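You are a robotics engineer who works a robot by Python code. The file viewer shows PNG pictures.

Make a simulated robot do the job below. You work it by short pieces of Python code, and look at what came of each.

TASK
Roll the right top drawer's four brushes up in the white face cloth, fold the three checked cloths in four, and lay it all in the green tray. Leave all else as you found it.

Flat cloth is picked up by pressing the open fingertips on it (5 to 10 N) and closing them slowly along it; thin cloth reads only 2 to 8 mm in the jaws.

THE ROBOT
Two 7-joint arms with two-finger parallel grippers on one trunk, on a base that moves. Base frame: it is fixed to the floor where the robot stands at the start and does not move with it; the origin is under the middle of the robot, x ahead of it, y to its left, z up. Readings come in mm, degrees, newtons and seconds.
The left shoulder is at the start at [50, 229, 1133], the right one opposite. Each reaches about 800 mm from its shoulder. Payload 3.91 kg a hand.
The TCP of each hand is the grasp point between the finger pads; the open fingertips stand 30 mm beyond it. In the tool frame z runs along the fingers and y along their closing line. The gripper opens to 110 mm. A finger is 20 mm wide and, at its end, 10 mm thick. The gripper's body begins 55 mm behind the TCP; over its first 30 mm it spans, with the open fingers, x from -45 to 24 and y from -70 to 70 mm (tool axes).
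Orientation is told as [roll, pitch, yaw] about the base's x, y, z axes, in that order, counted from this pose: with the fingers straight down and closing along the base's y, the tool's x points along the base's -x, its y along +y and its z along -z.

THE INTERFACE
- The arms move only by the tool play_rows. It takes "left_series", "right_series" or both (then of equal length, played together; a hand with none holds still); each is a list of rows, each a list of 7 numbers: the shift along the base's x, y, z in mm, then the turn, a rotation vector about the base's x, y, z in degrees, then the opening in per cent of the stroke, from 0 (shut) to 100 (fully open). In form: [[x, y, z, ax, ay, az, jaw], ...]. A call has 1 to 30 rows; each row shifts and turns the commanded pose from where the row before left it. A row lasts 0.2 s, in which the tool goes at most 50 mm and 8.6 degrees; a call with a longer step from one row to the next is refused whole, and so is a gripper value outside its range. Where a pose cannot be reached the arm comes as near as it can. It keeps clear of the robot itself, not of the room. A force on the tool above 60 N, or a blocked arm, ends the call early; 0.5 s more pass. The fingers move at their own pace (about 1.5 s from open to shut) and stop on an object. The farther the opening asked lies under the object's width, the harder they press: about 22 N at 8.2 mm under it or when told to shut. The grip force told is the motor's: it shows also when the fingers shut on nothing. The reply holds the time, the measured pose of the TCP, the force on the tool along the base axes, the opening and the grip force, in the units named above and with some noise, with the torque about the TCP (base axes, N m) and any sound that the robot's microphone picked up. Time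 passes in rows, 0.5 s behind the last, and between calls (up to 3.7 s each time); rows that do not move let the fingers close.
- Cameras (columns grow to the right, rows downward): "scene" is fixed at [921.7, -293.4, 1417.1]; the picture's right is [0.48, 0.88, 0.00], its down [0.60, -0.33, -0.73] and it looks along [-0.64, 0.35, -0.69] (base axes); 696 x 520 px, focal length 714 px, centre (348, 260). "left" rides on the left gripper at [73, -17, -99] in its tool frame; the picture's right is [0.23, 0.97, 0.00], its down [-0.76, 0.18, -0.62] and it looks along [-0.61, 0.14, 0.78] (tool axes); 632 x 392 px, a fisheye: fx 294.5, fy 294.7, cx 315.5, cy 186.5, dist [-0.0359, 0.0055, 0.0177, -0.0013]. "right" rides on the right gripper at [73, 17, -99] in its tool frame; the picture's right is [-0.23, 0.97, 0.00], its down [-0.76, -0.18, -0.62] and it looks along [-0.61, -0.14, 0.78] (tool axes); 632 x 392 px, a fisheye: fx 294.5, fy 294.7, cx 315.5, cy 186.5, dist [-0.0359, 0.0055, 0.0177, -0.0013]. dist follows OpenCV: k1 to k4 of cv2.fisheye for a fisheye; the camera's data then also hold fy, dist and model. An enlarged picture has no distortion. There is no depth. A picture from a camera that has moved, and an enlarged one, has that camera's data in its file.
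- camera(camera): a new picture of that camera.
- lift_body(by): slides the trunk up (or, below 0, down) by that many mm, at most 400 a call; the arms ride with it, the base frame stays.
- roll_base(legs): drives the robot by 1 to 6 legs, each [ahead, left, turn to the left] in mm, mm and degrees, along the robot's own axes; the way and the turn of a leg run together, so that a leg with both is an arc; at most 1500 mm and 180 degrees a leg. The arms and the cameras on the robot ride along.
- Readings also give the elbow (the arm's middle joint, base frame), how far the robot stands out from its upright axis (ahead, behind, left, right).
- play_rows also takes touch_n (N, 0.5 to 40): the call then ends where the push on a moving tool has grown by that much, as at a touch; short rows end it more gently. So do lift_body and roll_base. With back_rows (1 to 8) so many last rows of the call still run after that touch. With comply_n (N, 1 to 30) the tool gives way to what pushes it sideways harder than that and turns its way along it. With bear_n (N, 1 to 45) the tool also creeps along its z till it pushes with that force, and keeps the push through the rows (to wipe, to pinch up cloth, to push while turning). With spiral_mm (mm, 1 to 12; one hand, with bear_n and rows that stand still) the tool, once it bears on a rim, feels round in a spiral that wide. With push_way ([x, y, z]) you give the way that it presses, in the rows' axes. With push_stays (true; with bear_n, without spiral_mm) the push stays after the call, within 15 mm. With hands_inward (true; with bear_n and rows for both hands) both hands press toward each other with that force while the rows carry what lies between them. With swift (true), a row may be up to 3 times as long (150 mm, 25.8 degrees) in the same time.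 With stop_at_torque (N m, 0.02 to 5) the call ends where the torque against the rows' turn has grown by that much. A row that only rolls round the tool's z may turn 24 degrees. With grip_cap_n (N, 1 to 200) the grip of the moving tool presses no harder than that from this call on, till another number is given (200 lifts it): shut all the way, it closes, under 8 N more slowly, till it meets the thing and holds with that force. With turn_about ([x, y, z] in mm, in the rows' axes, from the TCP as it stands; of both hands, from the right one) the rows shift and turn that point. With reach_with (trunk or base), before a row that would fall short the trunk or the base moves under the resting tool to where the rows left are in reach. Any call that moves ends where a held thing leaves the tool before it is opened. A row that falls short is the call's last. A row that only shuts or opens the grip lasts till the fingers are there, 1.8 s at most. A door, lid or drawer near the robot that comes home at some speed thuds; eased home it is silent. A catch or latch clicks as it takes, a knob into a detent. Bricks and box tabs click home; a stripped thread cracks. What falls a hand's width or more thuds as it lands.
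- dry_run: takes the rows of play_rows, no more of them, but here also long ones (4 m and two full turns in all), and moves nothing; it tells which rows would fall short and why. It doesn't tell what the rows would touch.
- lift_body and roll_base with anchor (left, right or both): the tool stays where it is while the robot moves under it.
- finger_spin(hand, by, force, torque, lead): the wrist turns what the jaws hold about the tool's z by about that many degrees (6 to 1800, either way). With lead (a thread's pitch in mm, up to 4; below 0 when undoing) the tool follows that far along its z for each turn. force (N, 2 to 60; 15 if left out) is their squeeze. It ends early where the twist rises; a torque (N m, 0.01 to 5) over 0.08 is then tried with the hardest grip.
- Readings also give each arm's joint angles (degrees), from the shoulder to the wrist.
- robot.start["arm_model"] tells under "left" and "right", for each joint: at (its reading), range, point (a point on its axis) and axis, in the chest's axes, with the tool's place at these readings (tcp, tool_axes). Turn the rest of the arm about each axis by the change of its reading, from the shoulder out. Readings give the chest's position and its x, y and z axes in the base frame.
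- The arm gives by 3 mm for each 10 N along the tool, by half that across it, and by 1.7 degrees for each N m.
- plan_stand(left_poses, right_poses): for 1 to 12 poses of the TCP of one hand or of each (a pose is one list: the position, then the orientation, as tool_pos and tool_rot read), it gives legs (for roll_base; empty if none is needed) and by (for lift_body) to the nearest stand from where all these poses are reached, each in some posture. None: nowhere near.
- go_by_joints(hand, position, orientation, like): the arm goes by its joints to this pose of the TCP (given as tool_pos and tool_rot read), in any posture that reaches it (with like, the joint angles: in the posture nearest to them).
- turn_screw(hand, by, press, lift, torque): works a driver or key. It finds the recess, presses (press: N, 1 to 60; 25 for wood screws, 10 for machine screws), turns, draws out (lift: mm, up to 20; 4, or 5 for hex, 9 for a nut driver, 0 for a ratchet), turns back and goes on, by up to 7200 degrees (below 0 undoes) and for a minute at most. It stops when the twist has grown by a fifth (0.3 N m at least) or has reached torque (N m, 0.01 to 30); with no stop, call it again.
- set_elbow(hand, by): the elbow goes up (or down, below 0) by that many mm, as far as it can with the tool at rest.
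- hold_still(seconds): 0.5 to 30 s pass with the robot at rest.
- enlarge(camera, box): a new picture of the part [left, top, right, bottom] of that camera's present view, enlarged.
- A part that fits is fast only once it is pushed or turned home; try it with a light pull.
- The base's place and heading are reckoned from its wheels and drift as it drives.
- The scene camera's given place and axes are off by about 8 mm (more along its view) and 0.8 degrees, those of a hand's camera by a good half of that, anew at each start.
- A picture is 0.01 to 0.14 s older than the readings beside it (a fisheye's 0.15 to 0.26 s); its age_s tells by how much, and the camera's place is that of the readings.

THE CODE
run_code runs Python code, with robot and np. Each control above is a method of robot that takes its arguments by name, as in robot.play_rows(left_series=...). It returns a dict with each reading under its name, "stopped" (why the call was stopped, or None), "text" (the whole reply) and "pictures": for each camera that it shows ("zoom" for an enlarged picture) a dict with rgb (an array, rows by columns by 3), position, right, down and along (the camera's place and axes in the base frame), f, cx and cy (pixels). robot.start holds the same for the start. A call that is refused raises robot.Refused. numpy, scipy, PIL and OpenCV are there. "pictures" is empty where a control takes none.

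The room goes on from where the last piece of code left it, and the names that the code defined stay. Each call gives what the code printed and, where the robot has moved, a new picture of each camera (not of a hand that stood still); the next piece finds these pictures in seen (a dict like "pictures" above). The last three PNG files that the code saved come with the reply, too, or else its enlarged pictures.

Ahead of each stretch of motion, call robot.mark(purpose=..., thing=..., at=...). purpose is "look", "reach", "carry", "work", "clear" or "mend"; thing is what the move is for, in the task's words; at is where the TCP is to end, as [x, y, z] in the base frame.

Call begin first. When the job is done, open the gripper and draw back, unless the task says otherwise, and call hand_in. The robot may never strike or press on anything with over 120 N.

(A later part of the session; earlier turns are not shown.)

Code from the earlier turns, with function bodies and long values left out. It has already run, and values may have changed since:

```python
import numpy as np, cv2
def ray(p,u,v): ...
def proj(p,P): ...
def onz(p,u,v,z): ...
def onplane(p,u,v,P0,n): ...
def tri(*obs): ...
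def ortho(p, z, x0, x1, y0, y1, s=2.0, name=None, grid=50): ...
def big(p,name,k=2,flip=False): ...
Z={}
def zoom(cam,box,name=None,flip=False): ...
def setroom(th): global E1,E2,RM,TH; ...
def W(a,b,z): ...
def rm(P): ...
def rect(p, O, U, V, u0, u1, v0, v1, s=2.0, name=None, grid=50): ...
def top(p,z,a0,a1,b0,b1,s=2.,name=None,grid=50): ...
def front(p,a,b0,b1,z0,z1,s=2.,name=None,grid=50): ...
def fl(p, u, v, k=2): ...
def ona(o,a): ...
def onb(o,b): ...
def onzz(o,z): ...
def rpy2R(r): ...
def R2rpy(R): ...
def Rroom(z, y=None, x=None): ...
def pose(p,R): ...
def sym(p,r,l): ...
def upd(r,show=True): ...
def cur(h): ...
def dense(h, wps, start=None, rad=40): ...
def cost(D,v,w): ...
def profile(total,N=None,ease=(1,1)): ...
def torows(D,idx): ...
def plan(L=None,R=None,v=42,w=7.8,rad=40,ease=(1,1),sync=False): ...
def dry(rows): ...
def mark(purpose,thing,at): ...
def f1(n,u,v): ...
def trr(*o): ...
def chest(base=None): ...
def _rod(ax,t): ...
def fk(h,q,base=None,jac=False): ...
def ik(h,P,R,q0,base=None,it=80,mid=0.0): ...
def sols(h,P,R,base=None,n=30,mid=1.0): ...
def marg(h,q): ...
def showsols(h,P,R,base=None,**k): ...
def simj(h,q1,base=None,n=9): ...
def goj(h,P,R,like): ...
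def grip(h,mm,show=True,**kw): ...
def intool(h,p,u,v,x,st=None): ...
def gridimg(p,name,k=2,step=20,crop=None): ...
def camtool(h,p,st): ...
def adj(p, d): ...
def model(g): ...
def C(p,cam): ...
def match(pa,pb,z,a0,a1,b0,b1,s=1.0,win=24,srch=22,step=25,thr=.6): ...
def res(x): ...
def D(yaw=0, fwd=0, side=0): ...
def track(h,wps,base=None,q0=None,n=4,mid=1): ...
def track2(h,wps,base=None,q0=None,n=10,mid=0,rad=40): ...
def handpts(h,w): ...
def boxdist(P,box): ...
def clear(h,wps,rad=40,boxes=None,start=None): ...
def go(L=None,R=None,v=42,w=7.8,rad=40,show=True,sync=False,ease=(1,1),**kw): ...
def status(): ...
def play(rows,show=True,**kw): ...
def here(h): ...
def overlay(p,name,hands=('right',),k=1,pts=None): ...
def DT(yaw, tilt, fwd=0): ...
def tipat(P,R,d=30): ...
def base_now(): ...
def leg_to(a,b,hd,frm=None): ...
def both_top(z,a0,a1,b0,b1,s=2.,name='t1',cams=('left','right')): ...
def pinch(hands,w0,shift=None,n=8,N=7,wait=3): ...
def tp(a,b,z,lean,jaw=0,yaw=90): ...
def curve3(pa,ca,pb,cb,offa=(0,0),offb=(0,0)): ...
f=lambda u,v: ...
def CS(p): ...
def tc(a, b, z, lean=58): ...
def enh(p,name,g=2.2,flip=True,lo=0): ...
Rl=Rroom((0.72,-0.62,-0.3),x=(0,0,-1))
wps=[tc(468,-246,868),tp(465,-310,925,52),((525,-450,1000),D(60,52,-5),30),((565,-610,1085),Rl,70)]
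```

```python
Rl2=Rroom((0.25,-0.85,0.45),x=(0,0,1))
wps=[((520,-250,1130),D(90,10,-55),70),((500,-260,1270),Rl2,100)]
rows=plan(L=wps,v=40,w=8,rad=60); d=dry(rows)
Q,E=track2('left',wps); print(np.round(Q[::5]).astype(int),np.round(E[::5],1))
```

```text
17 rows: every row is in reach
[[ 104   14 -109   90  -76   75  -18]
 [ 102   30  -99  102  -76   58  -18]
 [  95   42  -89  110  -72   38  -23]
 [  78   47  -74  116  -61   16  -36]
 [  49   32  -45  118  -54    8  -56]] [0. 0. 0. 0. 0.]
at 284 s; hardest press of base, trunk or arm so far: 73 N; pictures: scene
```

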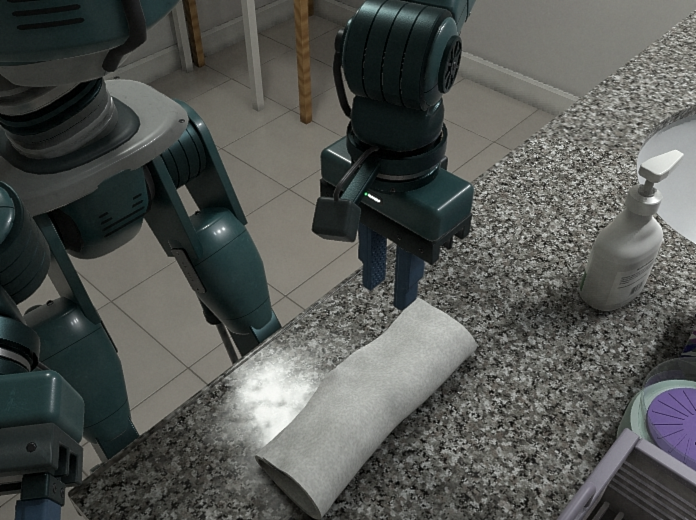

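```python
Rl2=Rroom((0.15,-0.96,0.2),x=(0,0,1))
wps=[((520,-245,1140),D(90,5,-50),70),((490,-250,1290),Rl2,100)]
Q,E=track2('left',wps); print(np.round(Q[::5]).astype(int),np.round(E[::5],1))
mark('look','three checked cloths',wps[-1][0])
go(L=wps,v=42,w=8.2,rad=60)
zoom('left',[60,0,570,200],'z1')
zoom('left',[0,0,632,200],'z2')
```

```text
[[ 104   14 -109   90  -76   75  -18]
 [ 103   29  -98  100  -72   62  -21]
 [  97   40  -88  106  -65   48  -28]
 [  87   46  -75  112  -54   32  -36]
 [  71   44  -58  117  -44   16  -46]] [0. 0. 0. 0. 0.]
t=287.9
 left: [ 489.9 -249.7 1290.5] z[ 0.16 -0.97  0.2 ] y[-0.99 -0.16  0.  ] F[-0.1  0.1  1.1] w=98.3 g=0.0 q=[71, 44, -58, 117, -46, 16, -44] elb=[ 341.  184. 1136.]
 right: [ 564.3 -609.8 1084.9] z[ 0.72 -0.62 -0.3 ] y[0.65 0.76 0.  ] F[ 1.  -0.5 -0.2] w=70.4 g=0.1 q=[64, 63, -73, 125, 5, -101, 92] elb=[ 262. -743. 1138.]
 chest [  65. -248. 1202.] hd 0.1
at 288 s; hardest press of base, trunk or arm so far: 73 N; pictures: scene, left, z1.png, z2.png
```

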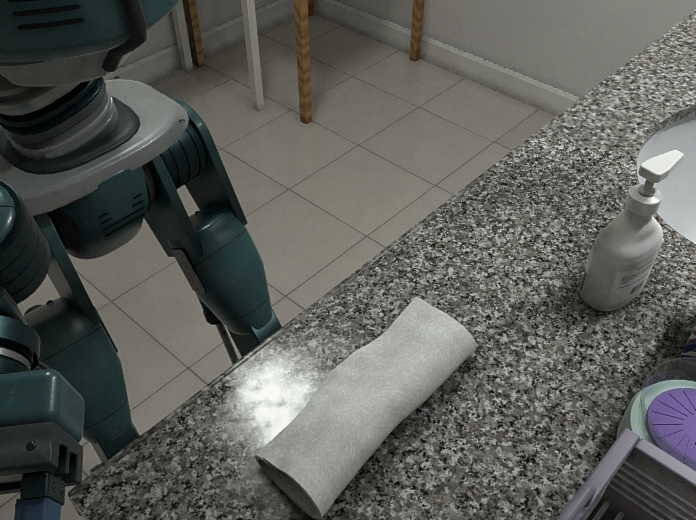

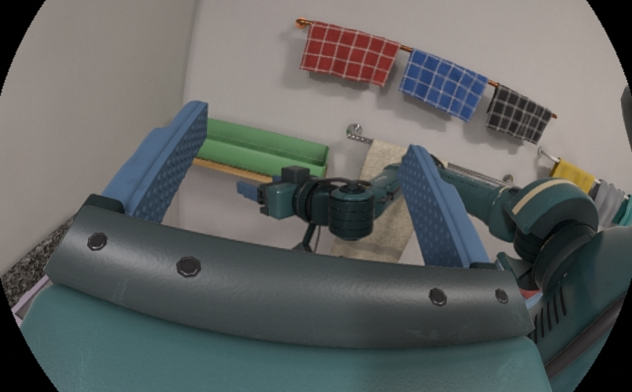

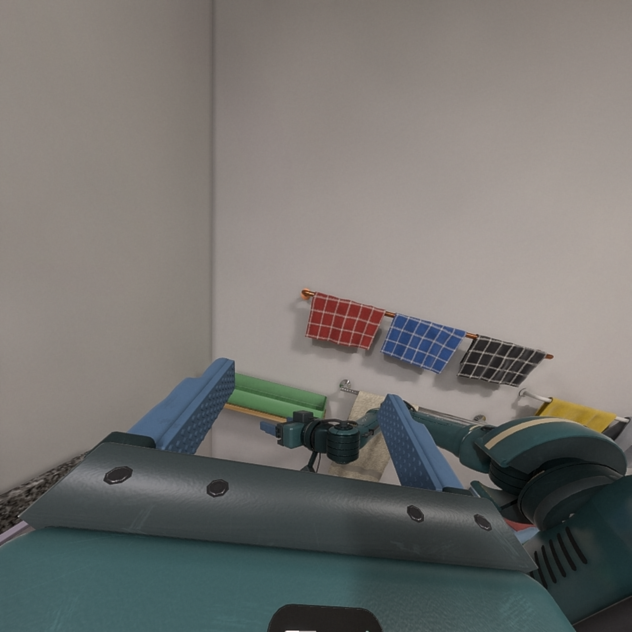

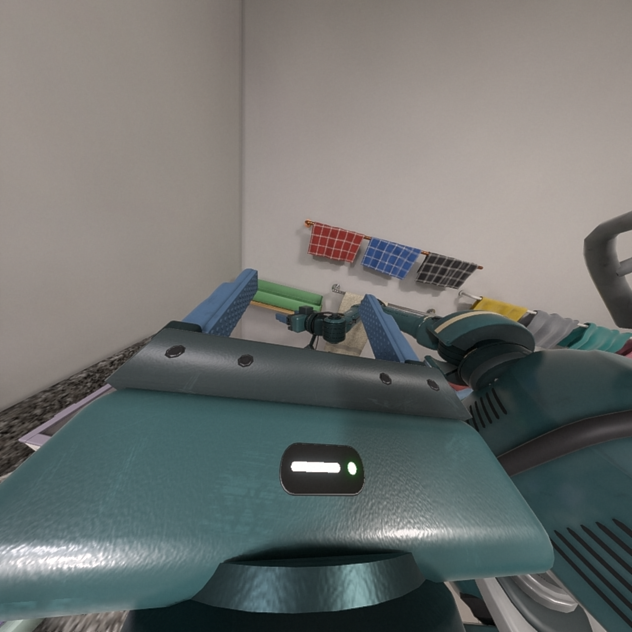

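```python
zoom('left',[285,5,425,105],'z1')
zoom('left',[390,35,570,155],'z2')
zoom('left',[185,95,385,205],'z3')
for k in ('z1','z2','z3'): Z['L_'+k]=Z[k]
Z['R_tray']=robot.camera(camera='right')['pictures']['right']
```

```text
at 288 s; hardest press of base, trunk or arm so far: 73 N; pictures: z1.png, z2.png, z3.png
```

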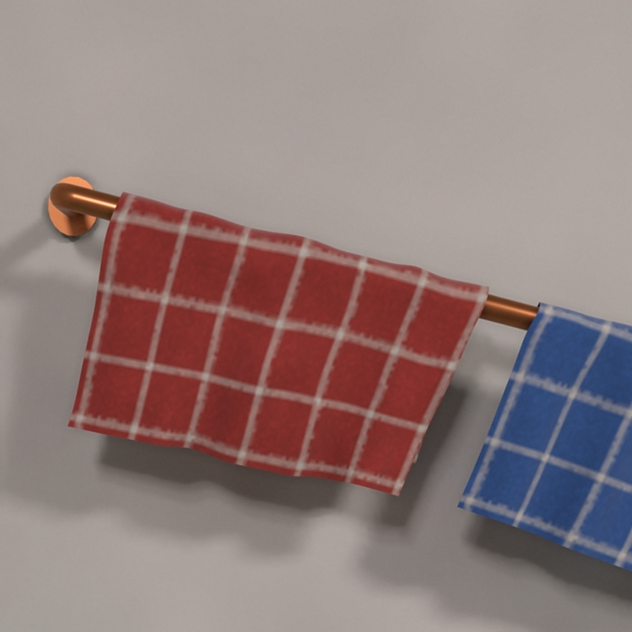

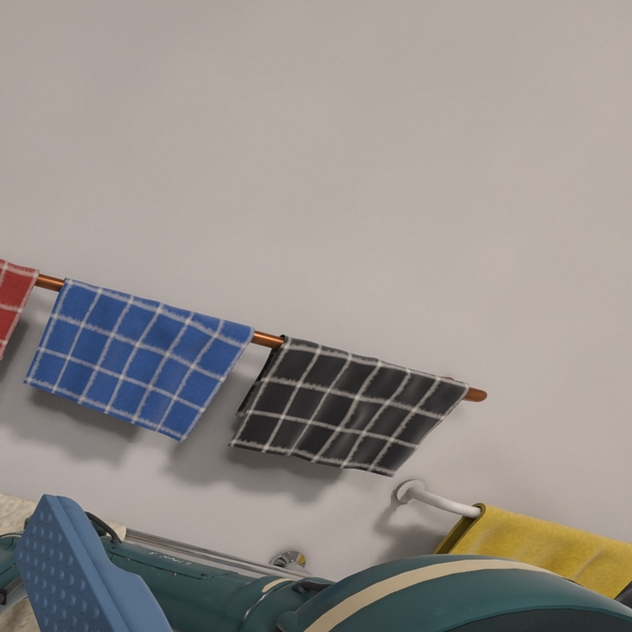

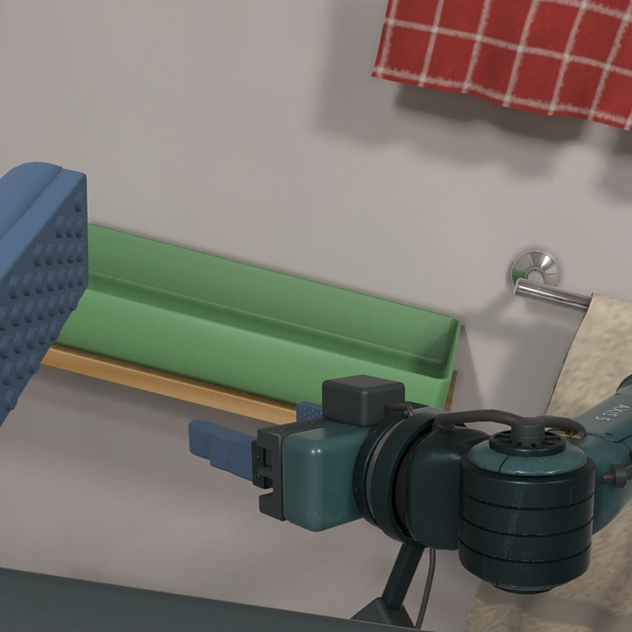

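```python
zoom('right',[20,40,150,260],'z1'); zoom('right',[280,10,400,110],'z2')
Z['R1']=Z['z1']; Z['R2']=Z['z2']
```

```text
at 288 s; hardest press of base, trunk or arm so far: 73 N; pictures: z1.png, z2.png
```

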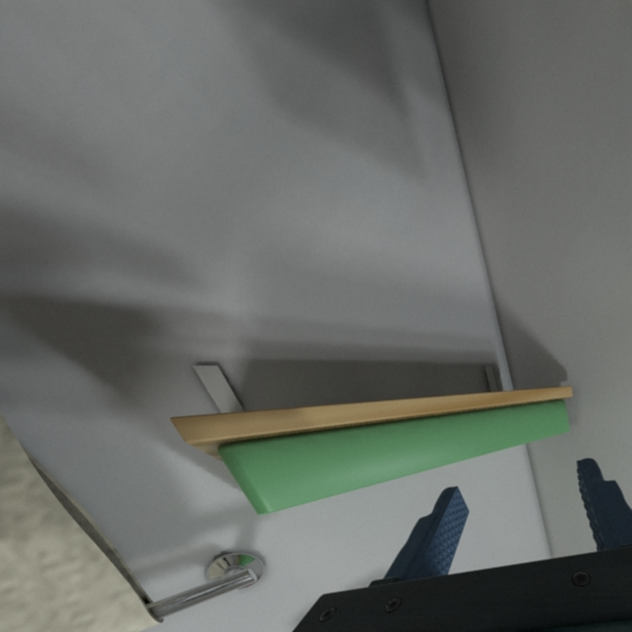

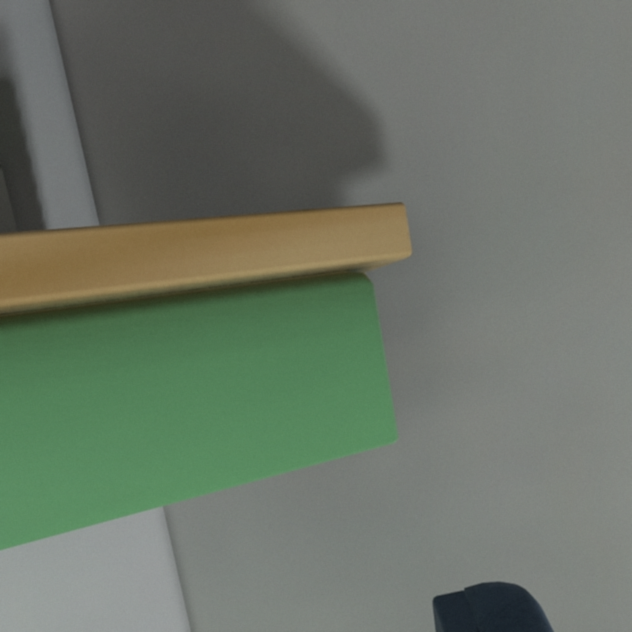

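```python
R1=C(Z['R1'],'right'); R2=C(Z['R2'],'right'); L1=C(Z['L_z1'],'left'); L2=C(Z['L_z2'],'left'); L3=C(Z['L_z3'],'left')
print('flange',trr((R1,236,569),(L3,535,272)))
print('rail end',trr((R1,254,577),(L3,517,287)))
print('towel start',trr((R1,150,610),(L3,590,303)))
print('tray near-front top',trr((R1,258,514),(L3,447,381)))
wb=trr((R1,236,569),(L3,535,272))[0][1]
print('tray near-back top',onb((L3,462,320),wb+12),'back rim far',onb((L3,88,224),wb+12), 'floor corner',onb((L3,438,362),wb+16))
print('copper flange',onb((L1,72,207),wb))
for d in (60,75,90):
    print(d,'elbow',onb((L1,62,196),wb+d),'red',[onb((L1,*q),wb+d+8) for q in [(122,194),(488,287),(68,426),(398,495)]])
    print('  blue',[onb((L2,*q),wb+d+8) for q in [(66,278),(254,327),(23,382),(181,441)]])
    print('  black',[onb((L2,*q),wb+d+8) for q in [(284,336),(470,384),(228,445),(393,476)]],'end',onb((L2,487,396),wb+d))
```

```text
flange (array([ 408.6, -998.8, 1129.2]), [6.8, 6.8])
rail end (array([ 428.6, -921.1, 1130.9]), [5.1, 5.1])
towel start (array([ 356.5, -931.7, 1129.4]), [6.3, 6.3])
tray near-front top (array([ 469.1, -821.2, 1062.5]), [6.4, 6.4])
tray near-back top [ 474.5 -986.8 1066. ] back rim far [ 875.5 -986.8 1064.5] floor corner [ 487.7 -982.8 1015.9]
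copper flange [ 641.6 -998.8 1406.6]
60 elbow [ 638.  -938.8 1406.2] red [array([ 599.8, -930.8, 1414.7]), array([ 365.2, -930.8, 1415.7]), array([ 605.9, -930.8, 1276.6]), array([ 378.4, -930.8, 1286.9])]
  blue [array([ 330.8, -930.8, 1414.5]), array([  96.5, -930.8, 1414.3]), array([ 338.3, -930.8, 1290. ]), array([ 114.8, -930.8, 1268.8])]
  black [array([  58.5, -930.8, 1413.1]), array([-172.9, -930.8, 1413.4]), array([  56. , -930.8, 1278.6]), array([-158.2, -930.8, 1292.6])] end [-206.7 -938.8 1406.5]
75 elbow [ 635.1 -923.8 1405. ] red [array([ 597.6, -915.8, 1413.2]), array([ 367.5, -915.8, 1414.2]), array([ 603.6, -915.8, 1277.8]), array([ 380.4, -915.8, 1287.8])]
  blue [array([ 333.7, -915.8, 1413. ]), array([ 103.9, -915.8, 1412.9]), array([ 341.1, -915.8, 1290.9]), array([ 121.9, -915.8, 1270.2])]
  black [array([  66.6, -915.8, 1411.7]), array([-160.3, -915.8, 1412. ]), array([  64.1, -915.8, 1279.8]), array([-145.9, -915.8, 1293.5])] end [-193.6 -923.8 1405.2]
90 elbow [ 632.2 -908.8 1403.7] red [array([ 595.4, -900.8, 1411.8]), array([ 369.8, -900.8, 1412.8]), array([ 601.3, -900.8, 1279. ]), array([ 382.4, -900.8, 1288.8])]
  blue [array([ 336.6, -900.8, 1411.6]), array([ 111.3, -900.8, 1411.4]), array([ 343.9, -900.8, 1291.9]), array([ 128.9, -900.8, 1271.5])]
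  black [array([  74.7, -900.8, 1410.2]), array([-147.8, -900.8, 1410.5]), array([  72.3, -900.8, 1280.9]), array([-133.7, -900.8, 1294.4])] end [-180.6 -908.8 1403.9]
at 288 s; hardest press of base, trunk or arm so far: 73 N; pictures: none, as the robot has not moved
```

```python
mark('reach','white face cloth',tp(531,-255,890,20)[0])
wps=[((505,-250,1130),D(90,10,-45),50),tp(524,-255,935,20,14),tp(530,-255,903,20,14)]
go(L=wps,v=42,w=8.2,rad=50,ease=(1,2),show=False)
r=play({'left_series':[[0,0,-4,0,0,0,14/1.1]]*5},touch_n=2.5)
p=zoom('scene',[220,290,500,520],'z2')
both_top(885,440,660,-420,-130,3.,'t1',cams=('left',))
```

```text
t=293.2 STOP: stopped in row 5 (left hand): the force on the tool changed by as much as was asked; the commanded pose now lies on the row's line, as far along as the tool got
 left: [ 519.2 -255.   914. ] z[ 0.34 -0.   -0.94] y[-0.94  0.   -0.34] F[-0.8  0.3  2.4] w=13.9 g=0.0 q=[102, 6, -124, 99, -105, 58, 10] elb=[ 420.   -3. 1255.]
 right: [ 564.2 -609.7 1084.9] z[ 0.72 -0.62 -0.3 ] y[0.65 0.76 0.  ] F[ 1.3 -0.6  0. ] w=70.4 g=0.1 q=[64, 63, -73, 125, 5, -101, 92] elb=[ 262. -743. 1138.]
 chest [  65. -248. 1201.] hd 0.1
at 293 s; hardest press of base, trunk or arm so far: 73 N; pictures: scene, left, z2.png, t1.png
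```

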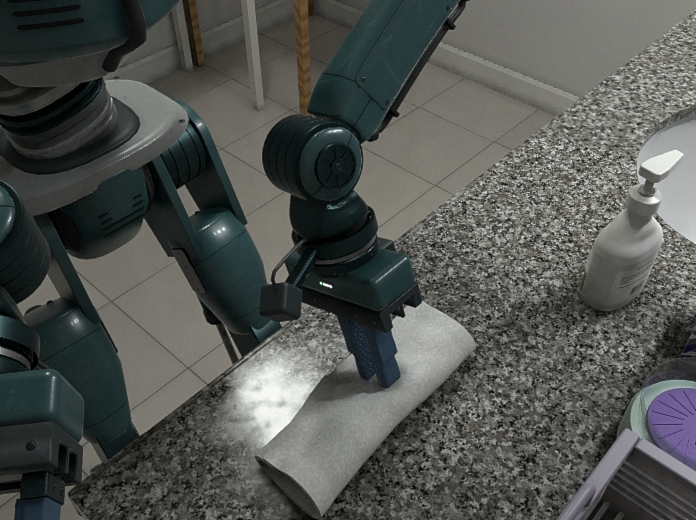

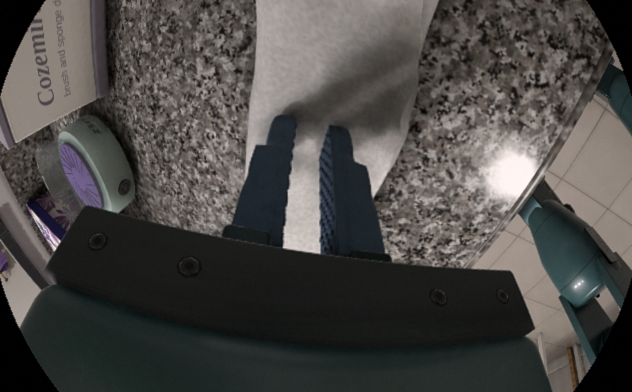

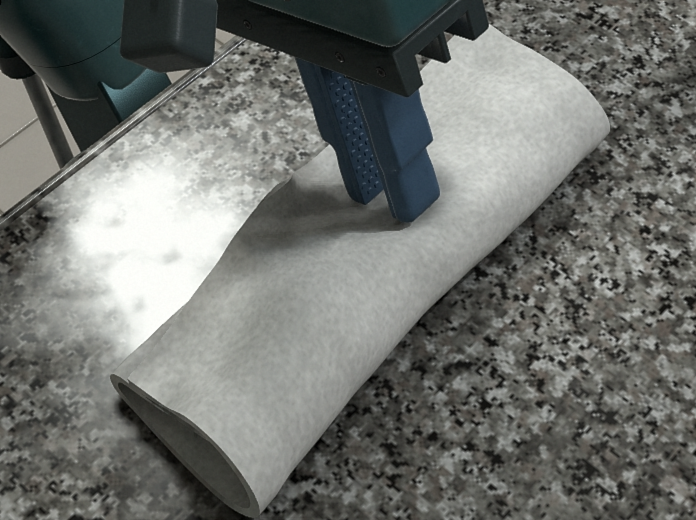

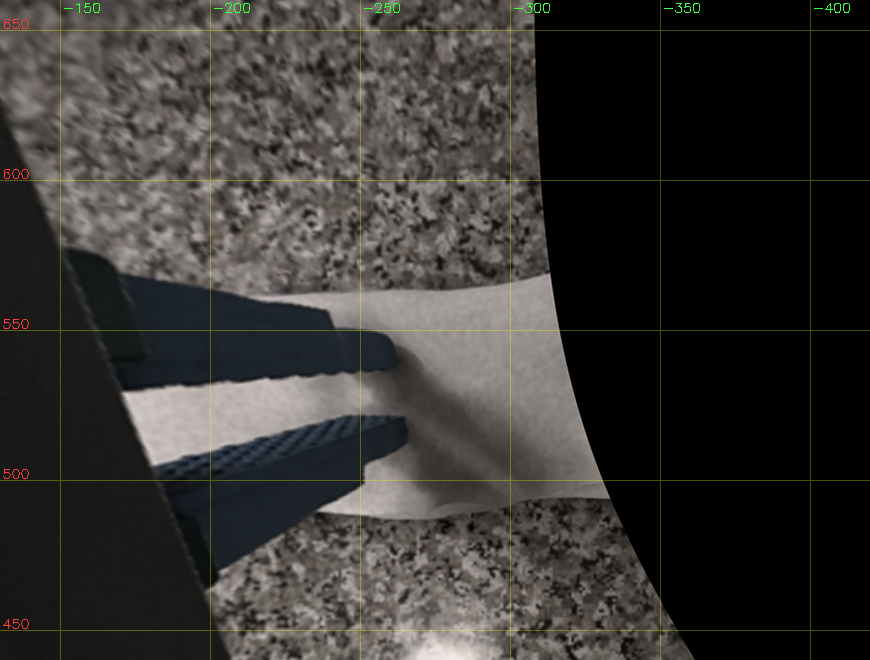

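```python
def tread(h,da,dz,n=10,N=3.5,jaw=14,db=0,show=True):
    d=RM@np.array([da,db,dz])/n
    return play({h+'_series':[[*map(float,d),0,0,0,jaw/1.1]]*n},show=show,bear_n=N,push_way=[0,0,-1])
mark('work','white face cloth',(575,-255,923))
tread('left',56,9)
p=zoom('scene',[240,290,520,520],'z2')
both_top(885,440,660,-420,-130,3.,'t1',cams=('left',))
```

```text
t=295.6
 left: [ 574.9 -255.8  915.6] z[ 0.34 -0.   -0.94] y[-0.94  0.   -0.34] F[-1.3  0.3  1.8] w=13.9 g=0.2 q=[99, 5, -122, 86, -100, 56, -3] elb=[ 423.   -8. 1241.]
 right: [ 564.2 -609.7 1085. ] z[ 0.72 -0.62 -0.3 ] y[0.65 0.76 0.  ] F[ 1.1 -0.6  0. ] w=70.4 g=0.1 q=[64, 63, -73, 125, 5, -101, 92] elb=[ 262. -743. 1138.]
 chest [  65. -248. 1201.] hd 0.1
at 296 s; hardest press of base, trunk or arm so far: 73 N; pictures: scene, left, z2.png, t1.png
```

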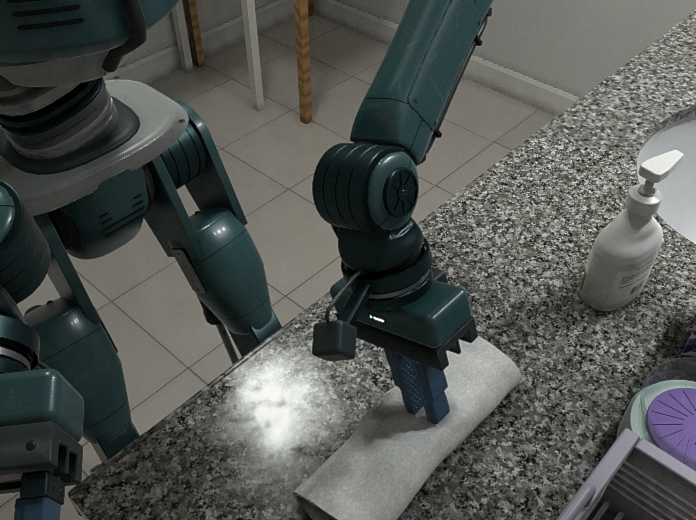

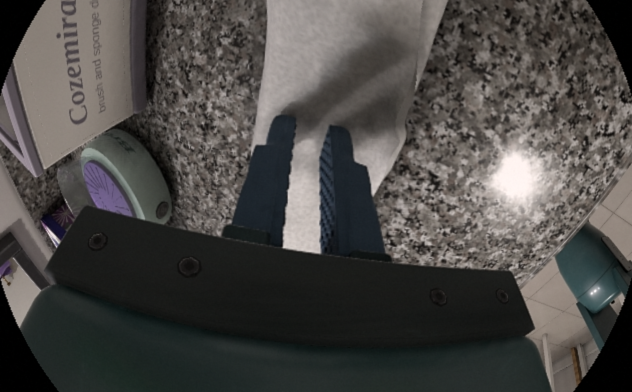

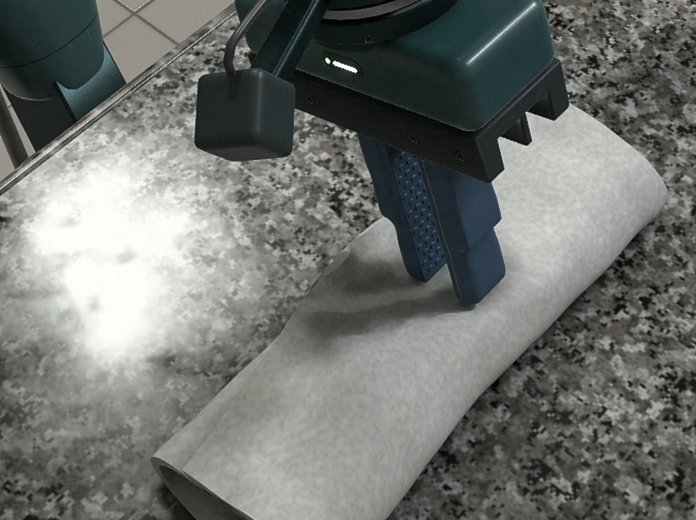

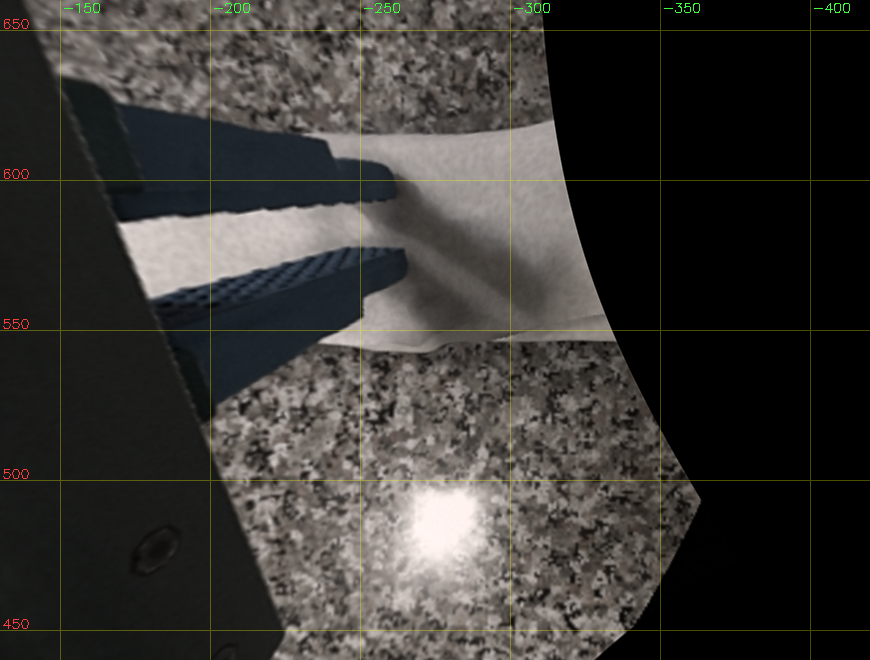

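```python
mark('mend','white face cloth',(503,-255,915))
tread('left',-72,0,n=8,N=3,show=False)
go(L=[tp(514,-255,899,16,14),tp(513,-255,901,4,14)],v=12,rad=4)
both_top(880,440,660,-420,-130,3.,'t1',cams=('left',))
p=zoom('scene',[200,270,480,500],'z2')
```

```text
t=299.3
 left: [ 510.9 -255.7  930.8] z[ 0.07 -0.   -1.  ] y[-1.   -0.   -0.07] F[-0.3  0.2  0.2] w=14.1 g=0.0 q=[99, 8, -116, 91, -85, 65, -10] elb=[ 422.   10. 1241.]
 right: [ 564.3 -609.8 1084.9] z[ 0.72 -0.62 -0.3 ] y[0.65 0.76 0.  ] F[ 1.2 -0.6 -0.1] w=70.4 g=0.0 q=[64, 63, -73, 125, 5, -101, 92] elb=[ 262. -743. 1138.]
 chest [  65. -248. 1201.] hd 0.1
at 299 s; hardest press of base, trunk or arm so far: 73 N; pictures: scene, left, t1.png, z2.png
```

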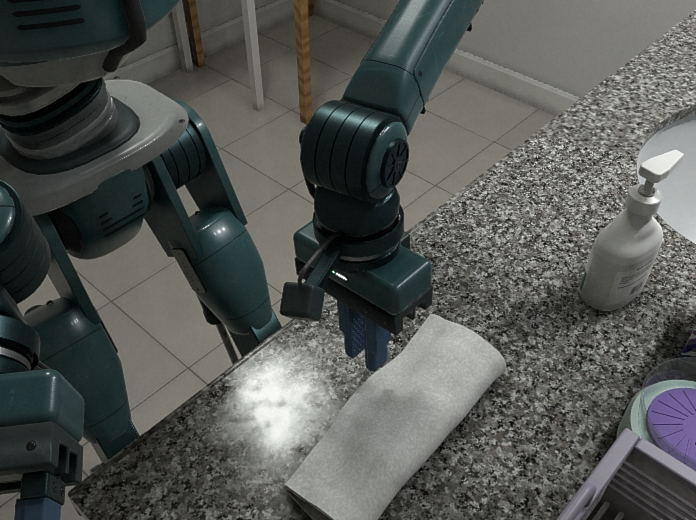

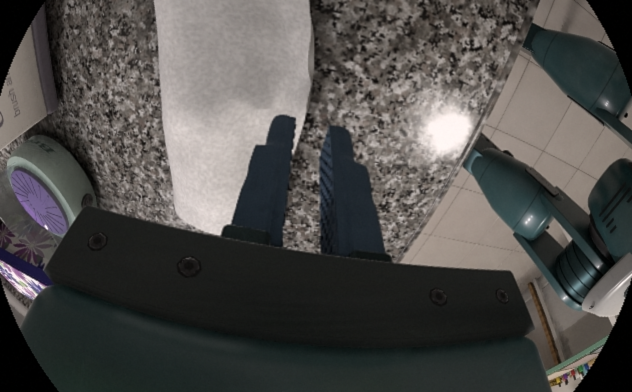

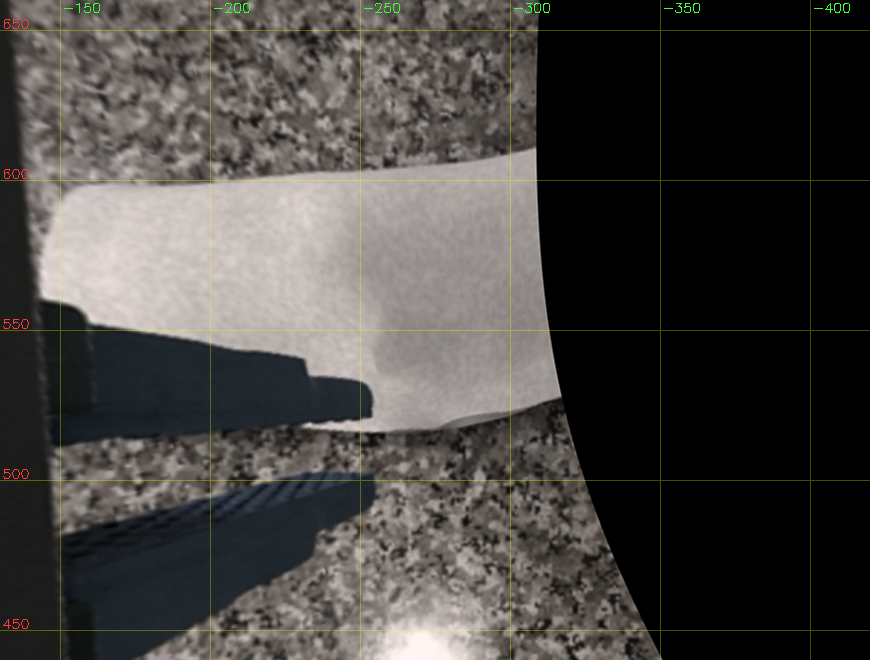

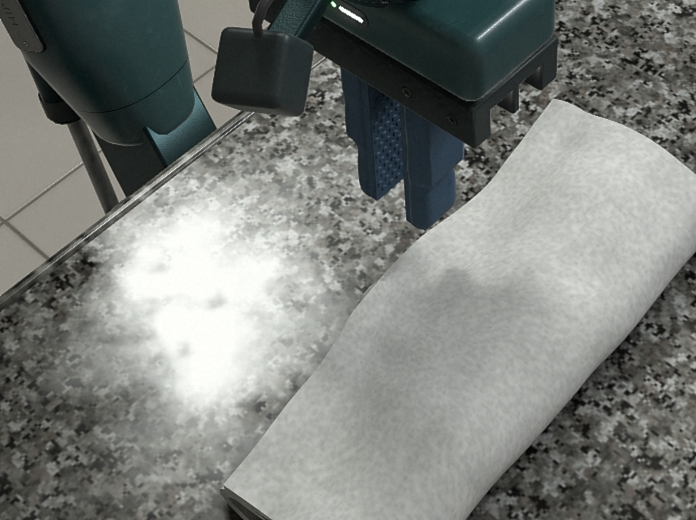

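```python
mark('reach','white face cloth',tp(571,-255,890,8)[0])
go(L=[tp(530,-255,912,6,14),tp(568,-255,912,8,14),tp(571,-255,900,8,14)],v=20,rad=10,show=False)
r=play({'left_series':[[0,0,-3.5,0,0,0,14/1.1]]*5},touch_n=2.5)
def tip(h): P,R=cur(h); return rm(P+30*R[:,2]).round(1)
print(tip('left'))
both_top(880,480,700,-420,-130,3.,'t1',cams=('left',))
```

```text
t=302.6 STOP: stopped in row 5 (left hand): the force on the tool changed by as much as was asked; the commanded pose now lies on the row's line, as far along as the tool got
 left: [ 567.5 -254.2  915.6] z[ 0.14  0.   -0.99] y[-0.99  0.   -0.14] F[-0.6  0.3  2.4] w=14.1 g=0.0 q=[96, 6, -116, 79, -87, 63, -18] elb=[ 424.   -4. 1222.]
 right: [ 564.2 -609.7 1084.9] z[ 0.72 -0.62 -0.3 ] y[0.65 0.76 0.  ] F[ 1.1 -0.6  0. ] w=70.4 g=0.1 q=[64, 63, -73, 125, 5, -101, 92] elb=[ 262. -743. 1138.]
 chest [  65. -248. 1201.] hd 0.1
[ 571.6 -254.1  885.9]
at 303 s; hardest press of base, trunk or arm so far: 73 N; pictures: scene, left, t1.png
```

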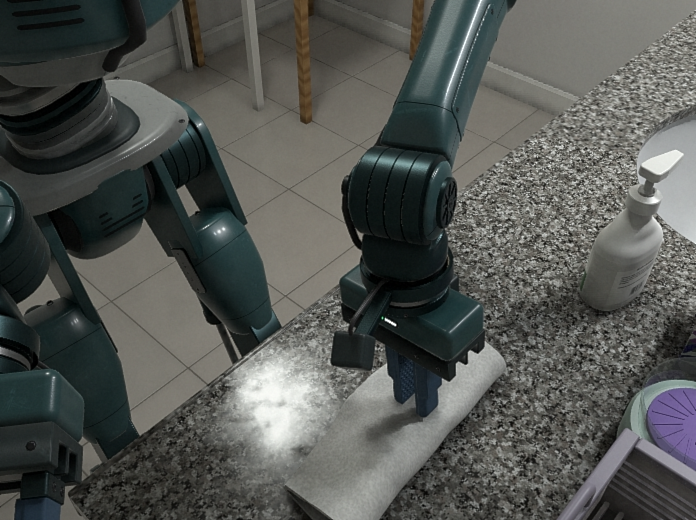

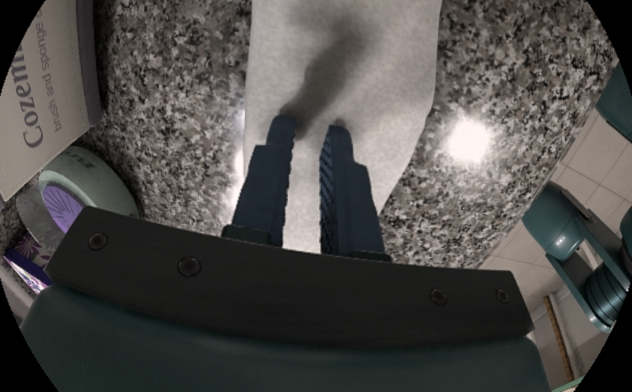

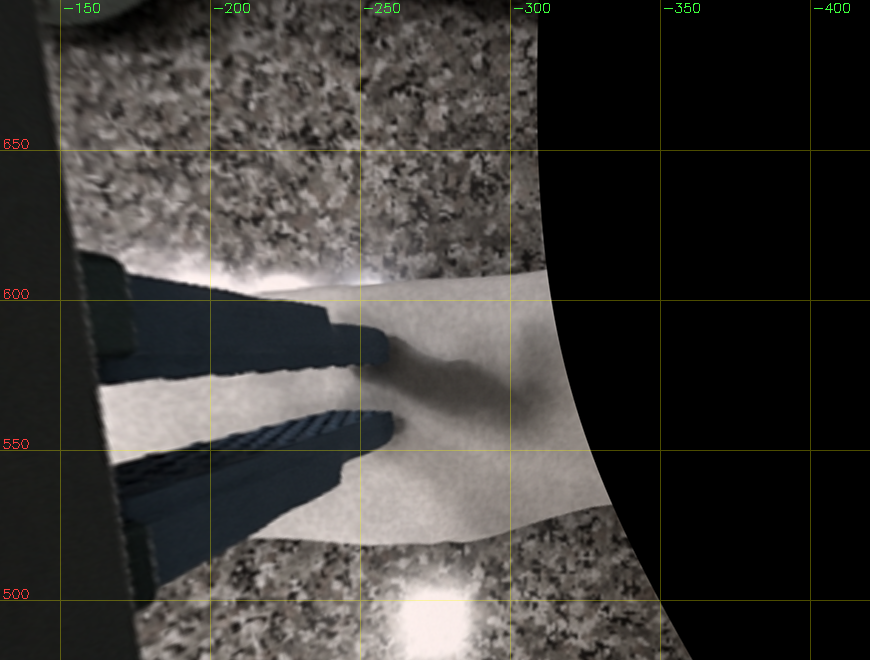

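```python
mark('work','white face cloth',(597,-255,918))
tread('left',30,2,n=6,N=3)
print(tip('left'))
both_top(880,480,700,-420,-130,3.,'t1',cams=('left',))
p=zoom('scene',[260,300,540,520],'z2')
```

```text
t=304.2
 left: [ 596.3 -254.7  916.7] z[ 0.13  0.   -0.99] y[-0.99  0.   -0.13] F[-0.7  0.4  3. ] w=13.9 g=0.1 q=[94, 4, -115, 70, -85, 65, -24] elb=[ 425.  -14. 1213.]
 right: [ 564.2 -609.8 1085. ] z[ 0.72 -0.62 -0.3 ] y[0.65 0.76 0.  ] F[ 1.2 -0.6  0.1] w=70.4 g=0.1 q=[64, 63, -73, 125, 5, -101, 92] elb=[ 262. -743. 1138.]
 chest [  65. -248. 1201.] hd 0.1
[ 600.3 -254.6  887. ]
at 305 s; hardest press of base, trunk or arm so far: 73 N; pictures: scene, left, t1.png, z2.png
```

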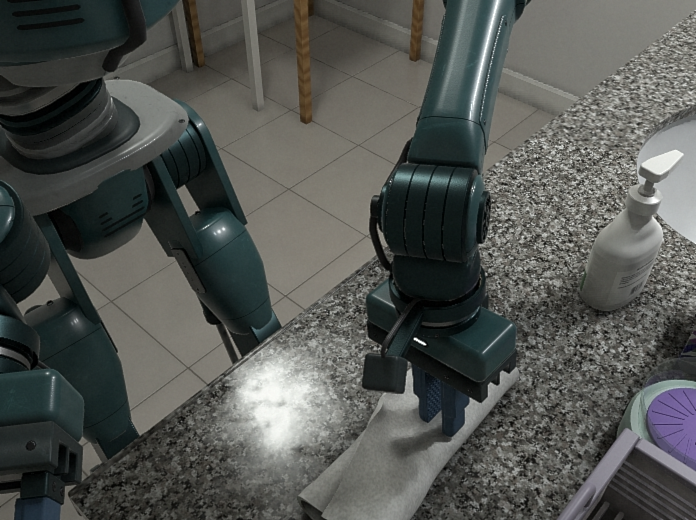

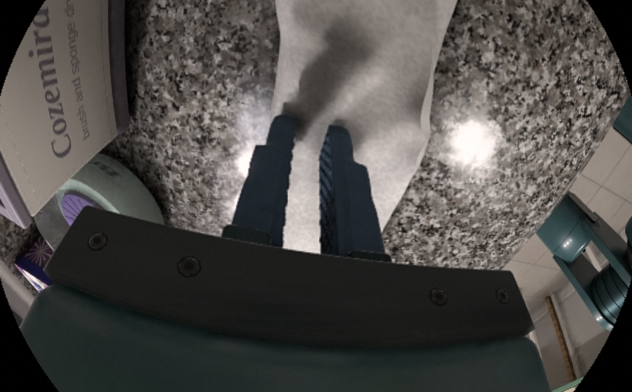

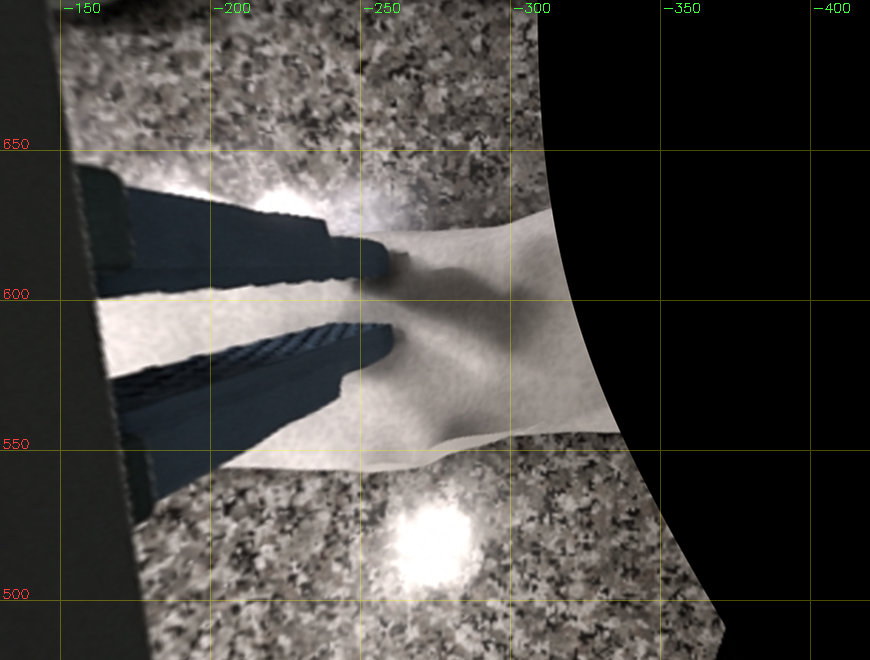

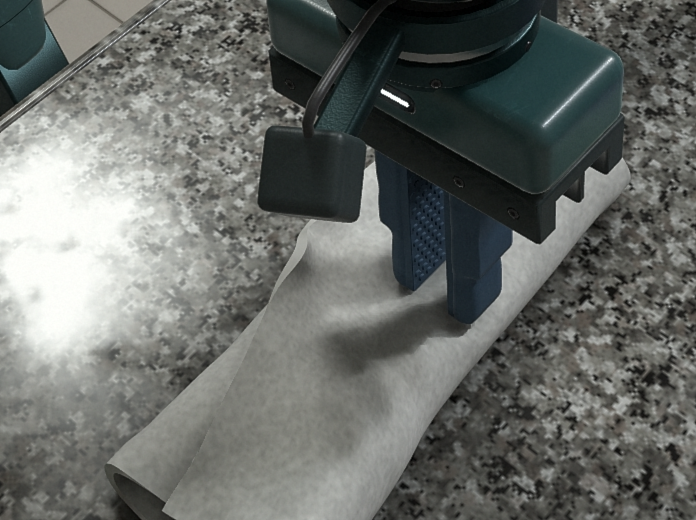

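```python
mark('work','white face cloth',(624,-255,919))
tread('left',29,2,n=6,N=3)
print(tip('left'))
both_top(880,500,720,-420,-130,3.,'t1',cams=('left',))
p=zoom('scene',[280,320,560,520],'z2')
```

```text
t=306.3
 left: [ 625.8 -254.8  918.9] z[ 0.14  0.   -0.99] y[-0.99  0.   -0.14] F[-0.7  0.9  3.5] w=14.1 g=0.0 q=[92, 1, -114, 60, -83, 66, -32] elb=[ 425.  -30. 1203.]
 right: [ 564.2 -609.7 1085. ] z[ 0.72 -0.62 -0.3 ] y[0.65 0.76 0.  ] F[ 1.1 -0.6  0. ] w=70.4 g=0.1 q=[64, 63, -73, 125, 5, -101, 92] elb=[ 262. -743. 1138.]
 chest [  65. -248. 1201.] hd 0.1
[ 629.9 -254.7  889.2]
at 306 s; hardest press of base, trunk or arm so far: 73 N; pictures: scene, left, t1.png, z2.png
```

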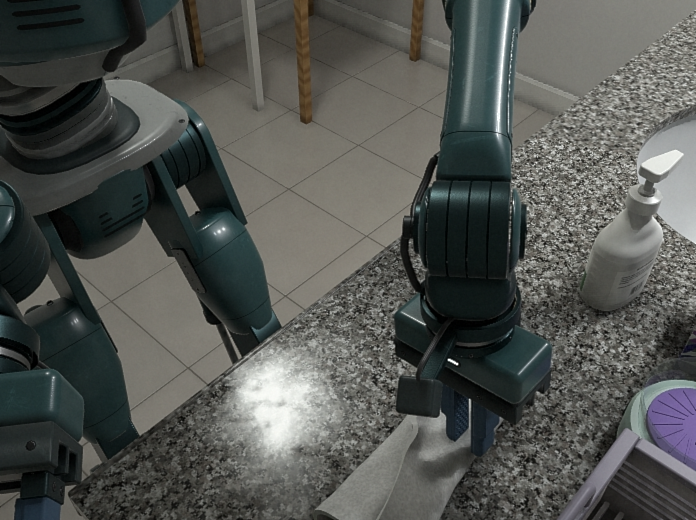

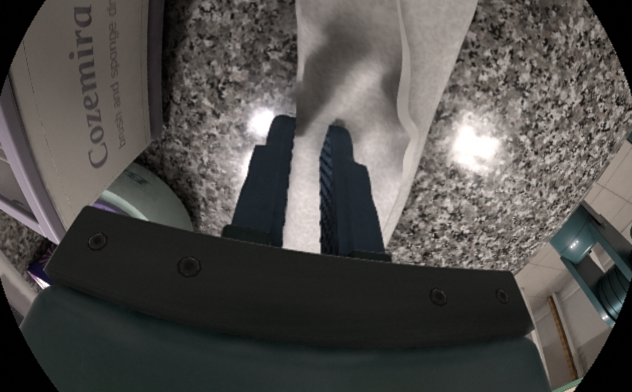

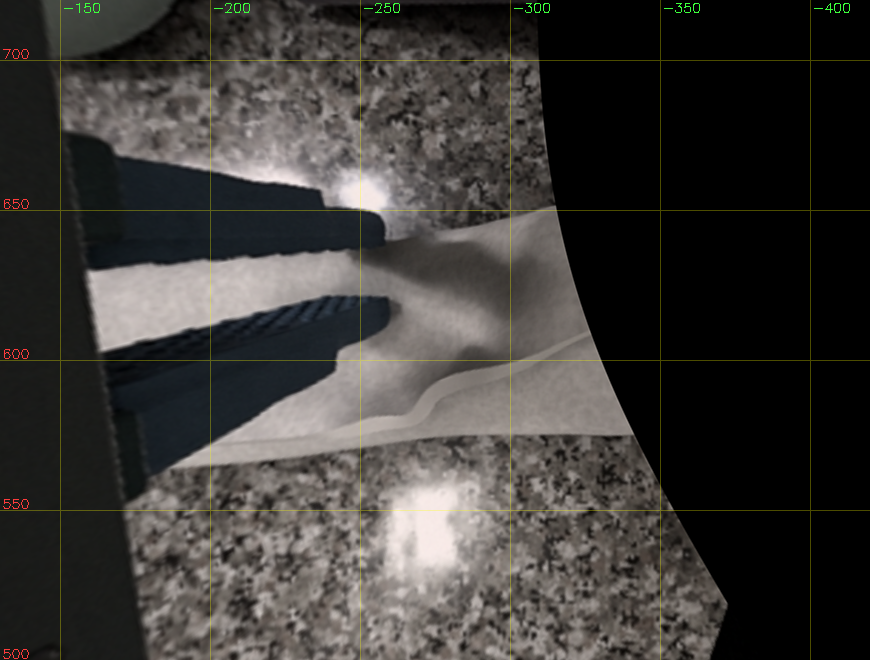

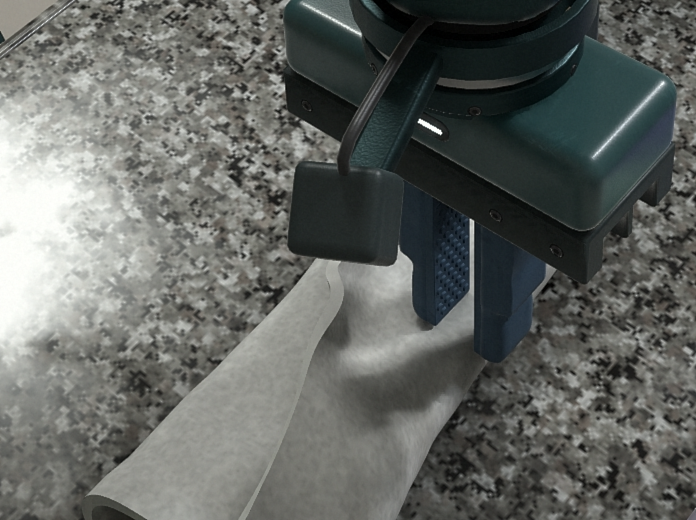

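```python
mark('work','white face cloth',(538,-255,916))
go(L=[tp(629,-255,893,7,14),tp(621,-255,892,2,21),tp(621,-255,887,2,21)],v=8,rad=2,show=False)
r=play({'left_series':[[0,0,0,0,0,0,21/1.1]]*4},show=False,bear_n=4,push_way=[0,0,-1]); print(tip('left'))
tread('left',-40,0,n=5,N=4,jaw=21)
print(tip('left'))
both_top(880,500,720,-420,-130,3.,'t1',cams=('left',))
p=zoom('scene',[260,300,540,520],'z2')
```

```text
[ 620.8 -255.   886.6]
t=309.9
 left: [ 580.3 -254.8  915.9] z[ 0.04 -0.   -1.  ] y[-1.   -0.   -0.04] F[ 0.1 -0.6  4.2] w=21.4 g=0.8 q=[92, 4, -113, 70, -81, 68, -26] elb=[ 425.  -13. 1207.]
 right: [ 564.  -609.8 1085.1] z[ 0.72 -0.62 -0.3 ] y[0.65 0.76 0.  ] F[ 1.1 -0.4 -0.1] w=70.4 g=0.1 q=[64, 63, -73, 125, 5, -101, 92] elb=[ 262. -743. 1138.]
 chest [  65. -248. 1201.] hd 0.1
[ 581.5 -254.9  885.9]
at 310 s; hardest press of base, trunk or arm so far: 73 N; pictures: scene, left, t1.png, z2.png
```

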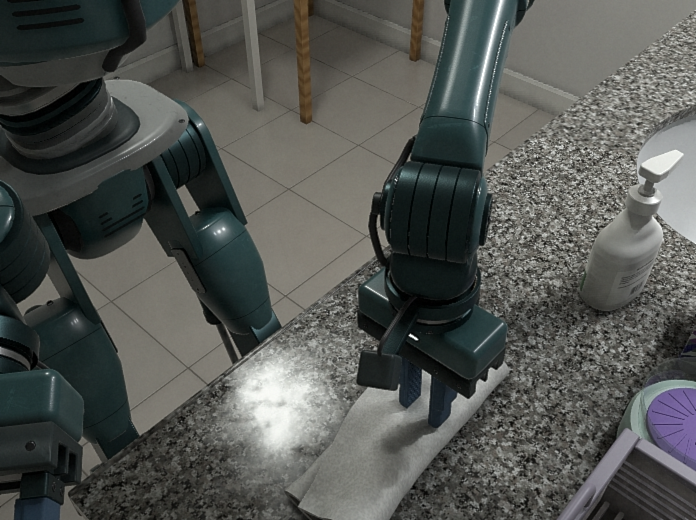

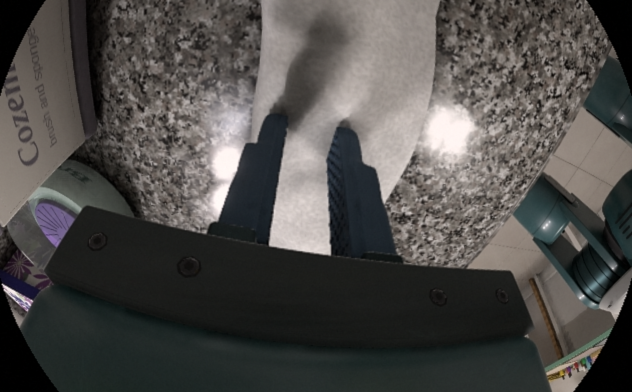

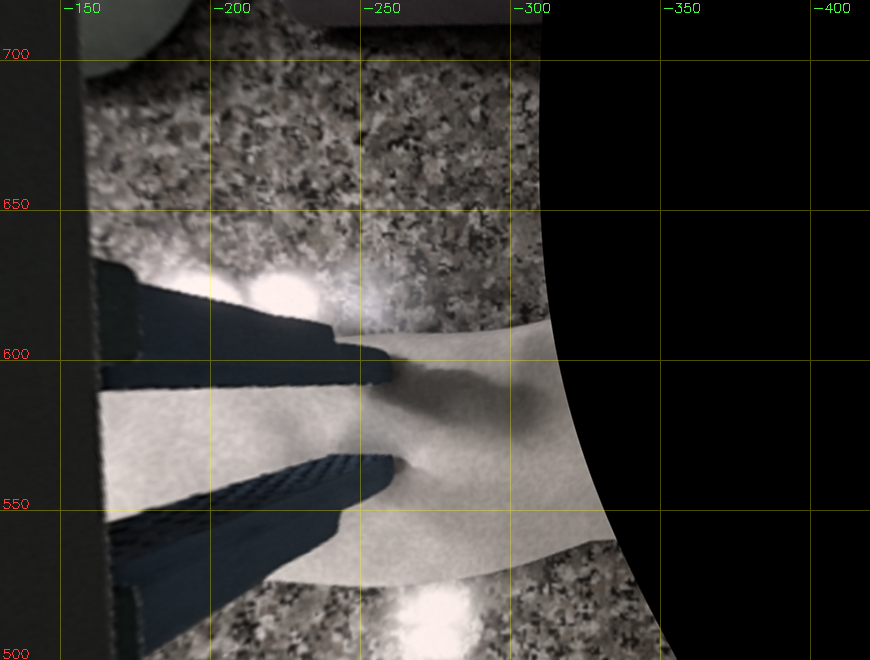

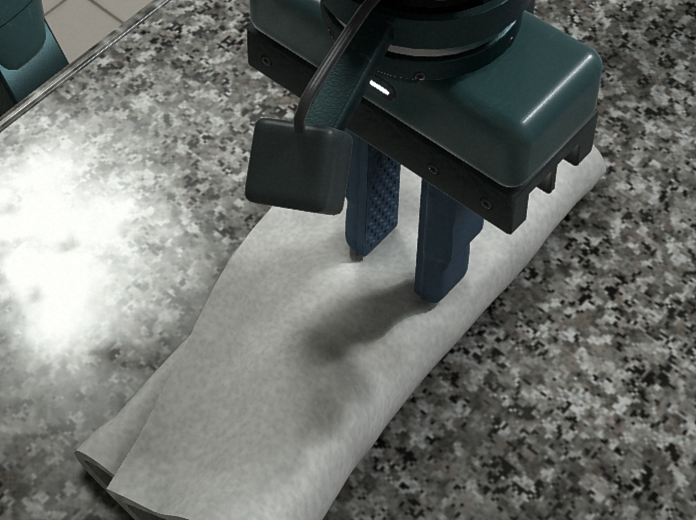

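```python
mark('reach','white face cloth',(576,-268,894))
go(L=[tp(581,-256,905,1,21),tp(576,-268,915,0,73)],v=12,rad=6,show=False)
both_top(878,480,700,-420,-130,3.,'t1',cams=('left',))
status()
```

```text
t=311.8
 left: [ 575.8 -267.   943.1] z[-0. -0. -1.] y[-1.  0.  0.] F[-0.2  0.3  0.2] w=73.4 g=0.1 q=[94, 3, -111, 68, -78, 73, -28] elb=[ 425.  -21. 1217.]
 right: [ 564.3 -609.8 1084.9] z[ 0.72 -0.62 -0.3 ] y[0.65 0.76 0.  ] F[ 1.3 -0.6  0. ] w=70.4 g=0.1 q=[64, 63, -73, 125, 5, -101, 92] elb=[ 262. -743. 1138.]
 chest [  65. -248. 1201.] hd 0.1
at 312 s; hardest press of base, trunk or arm so far: 73 N; pictures: scene, left, t1.png
```

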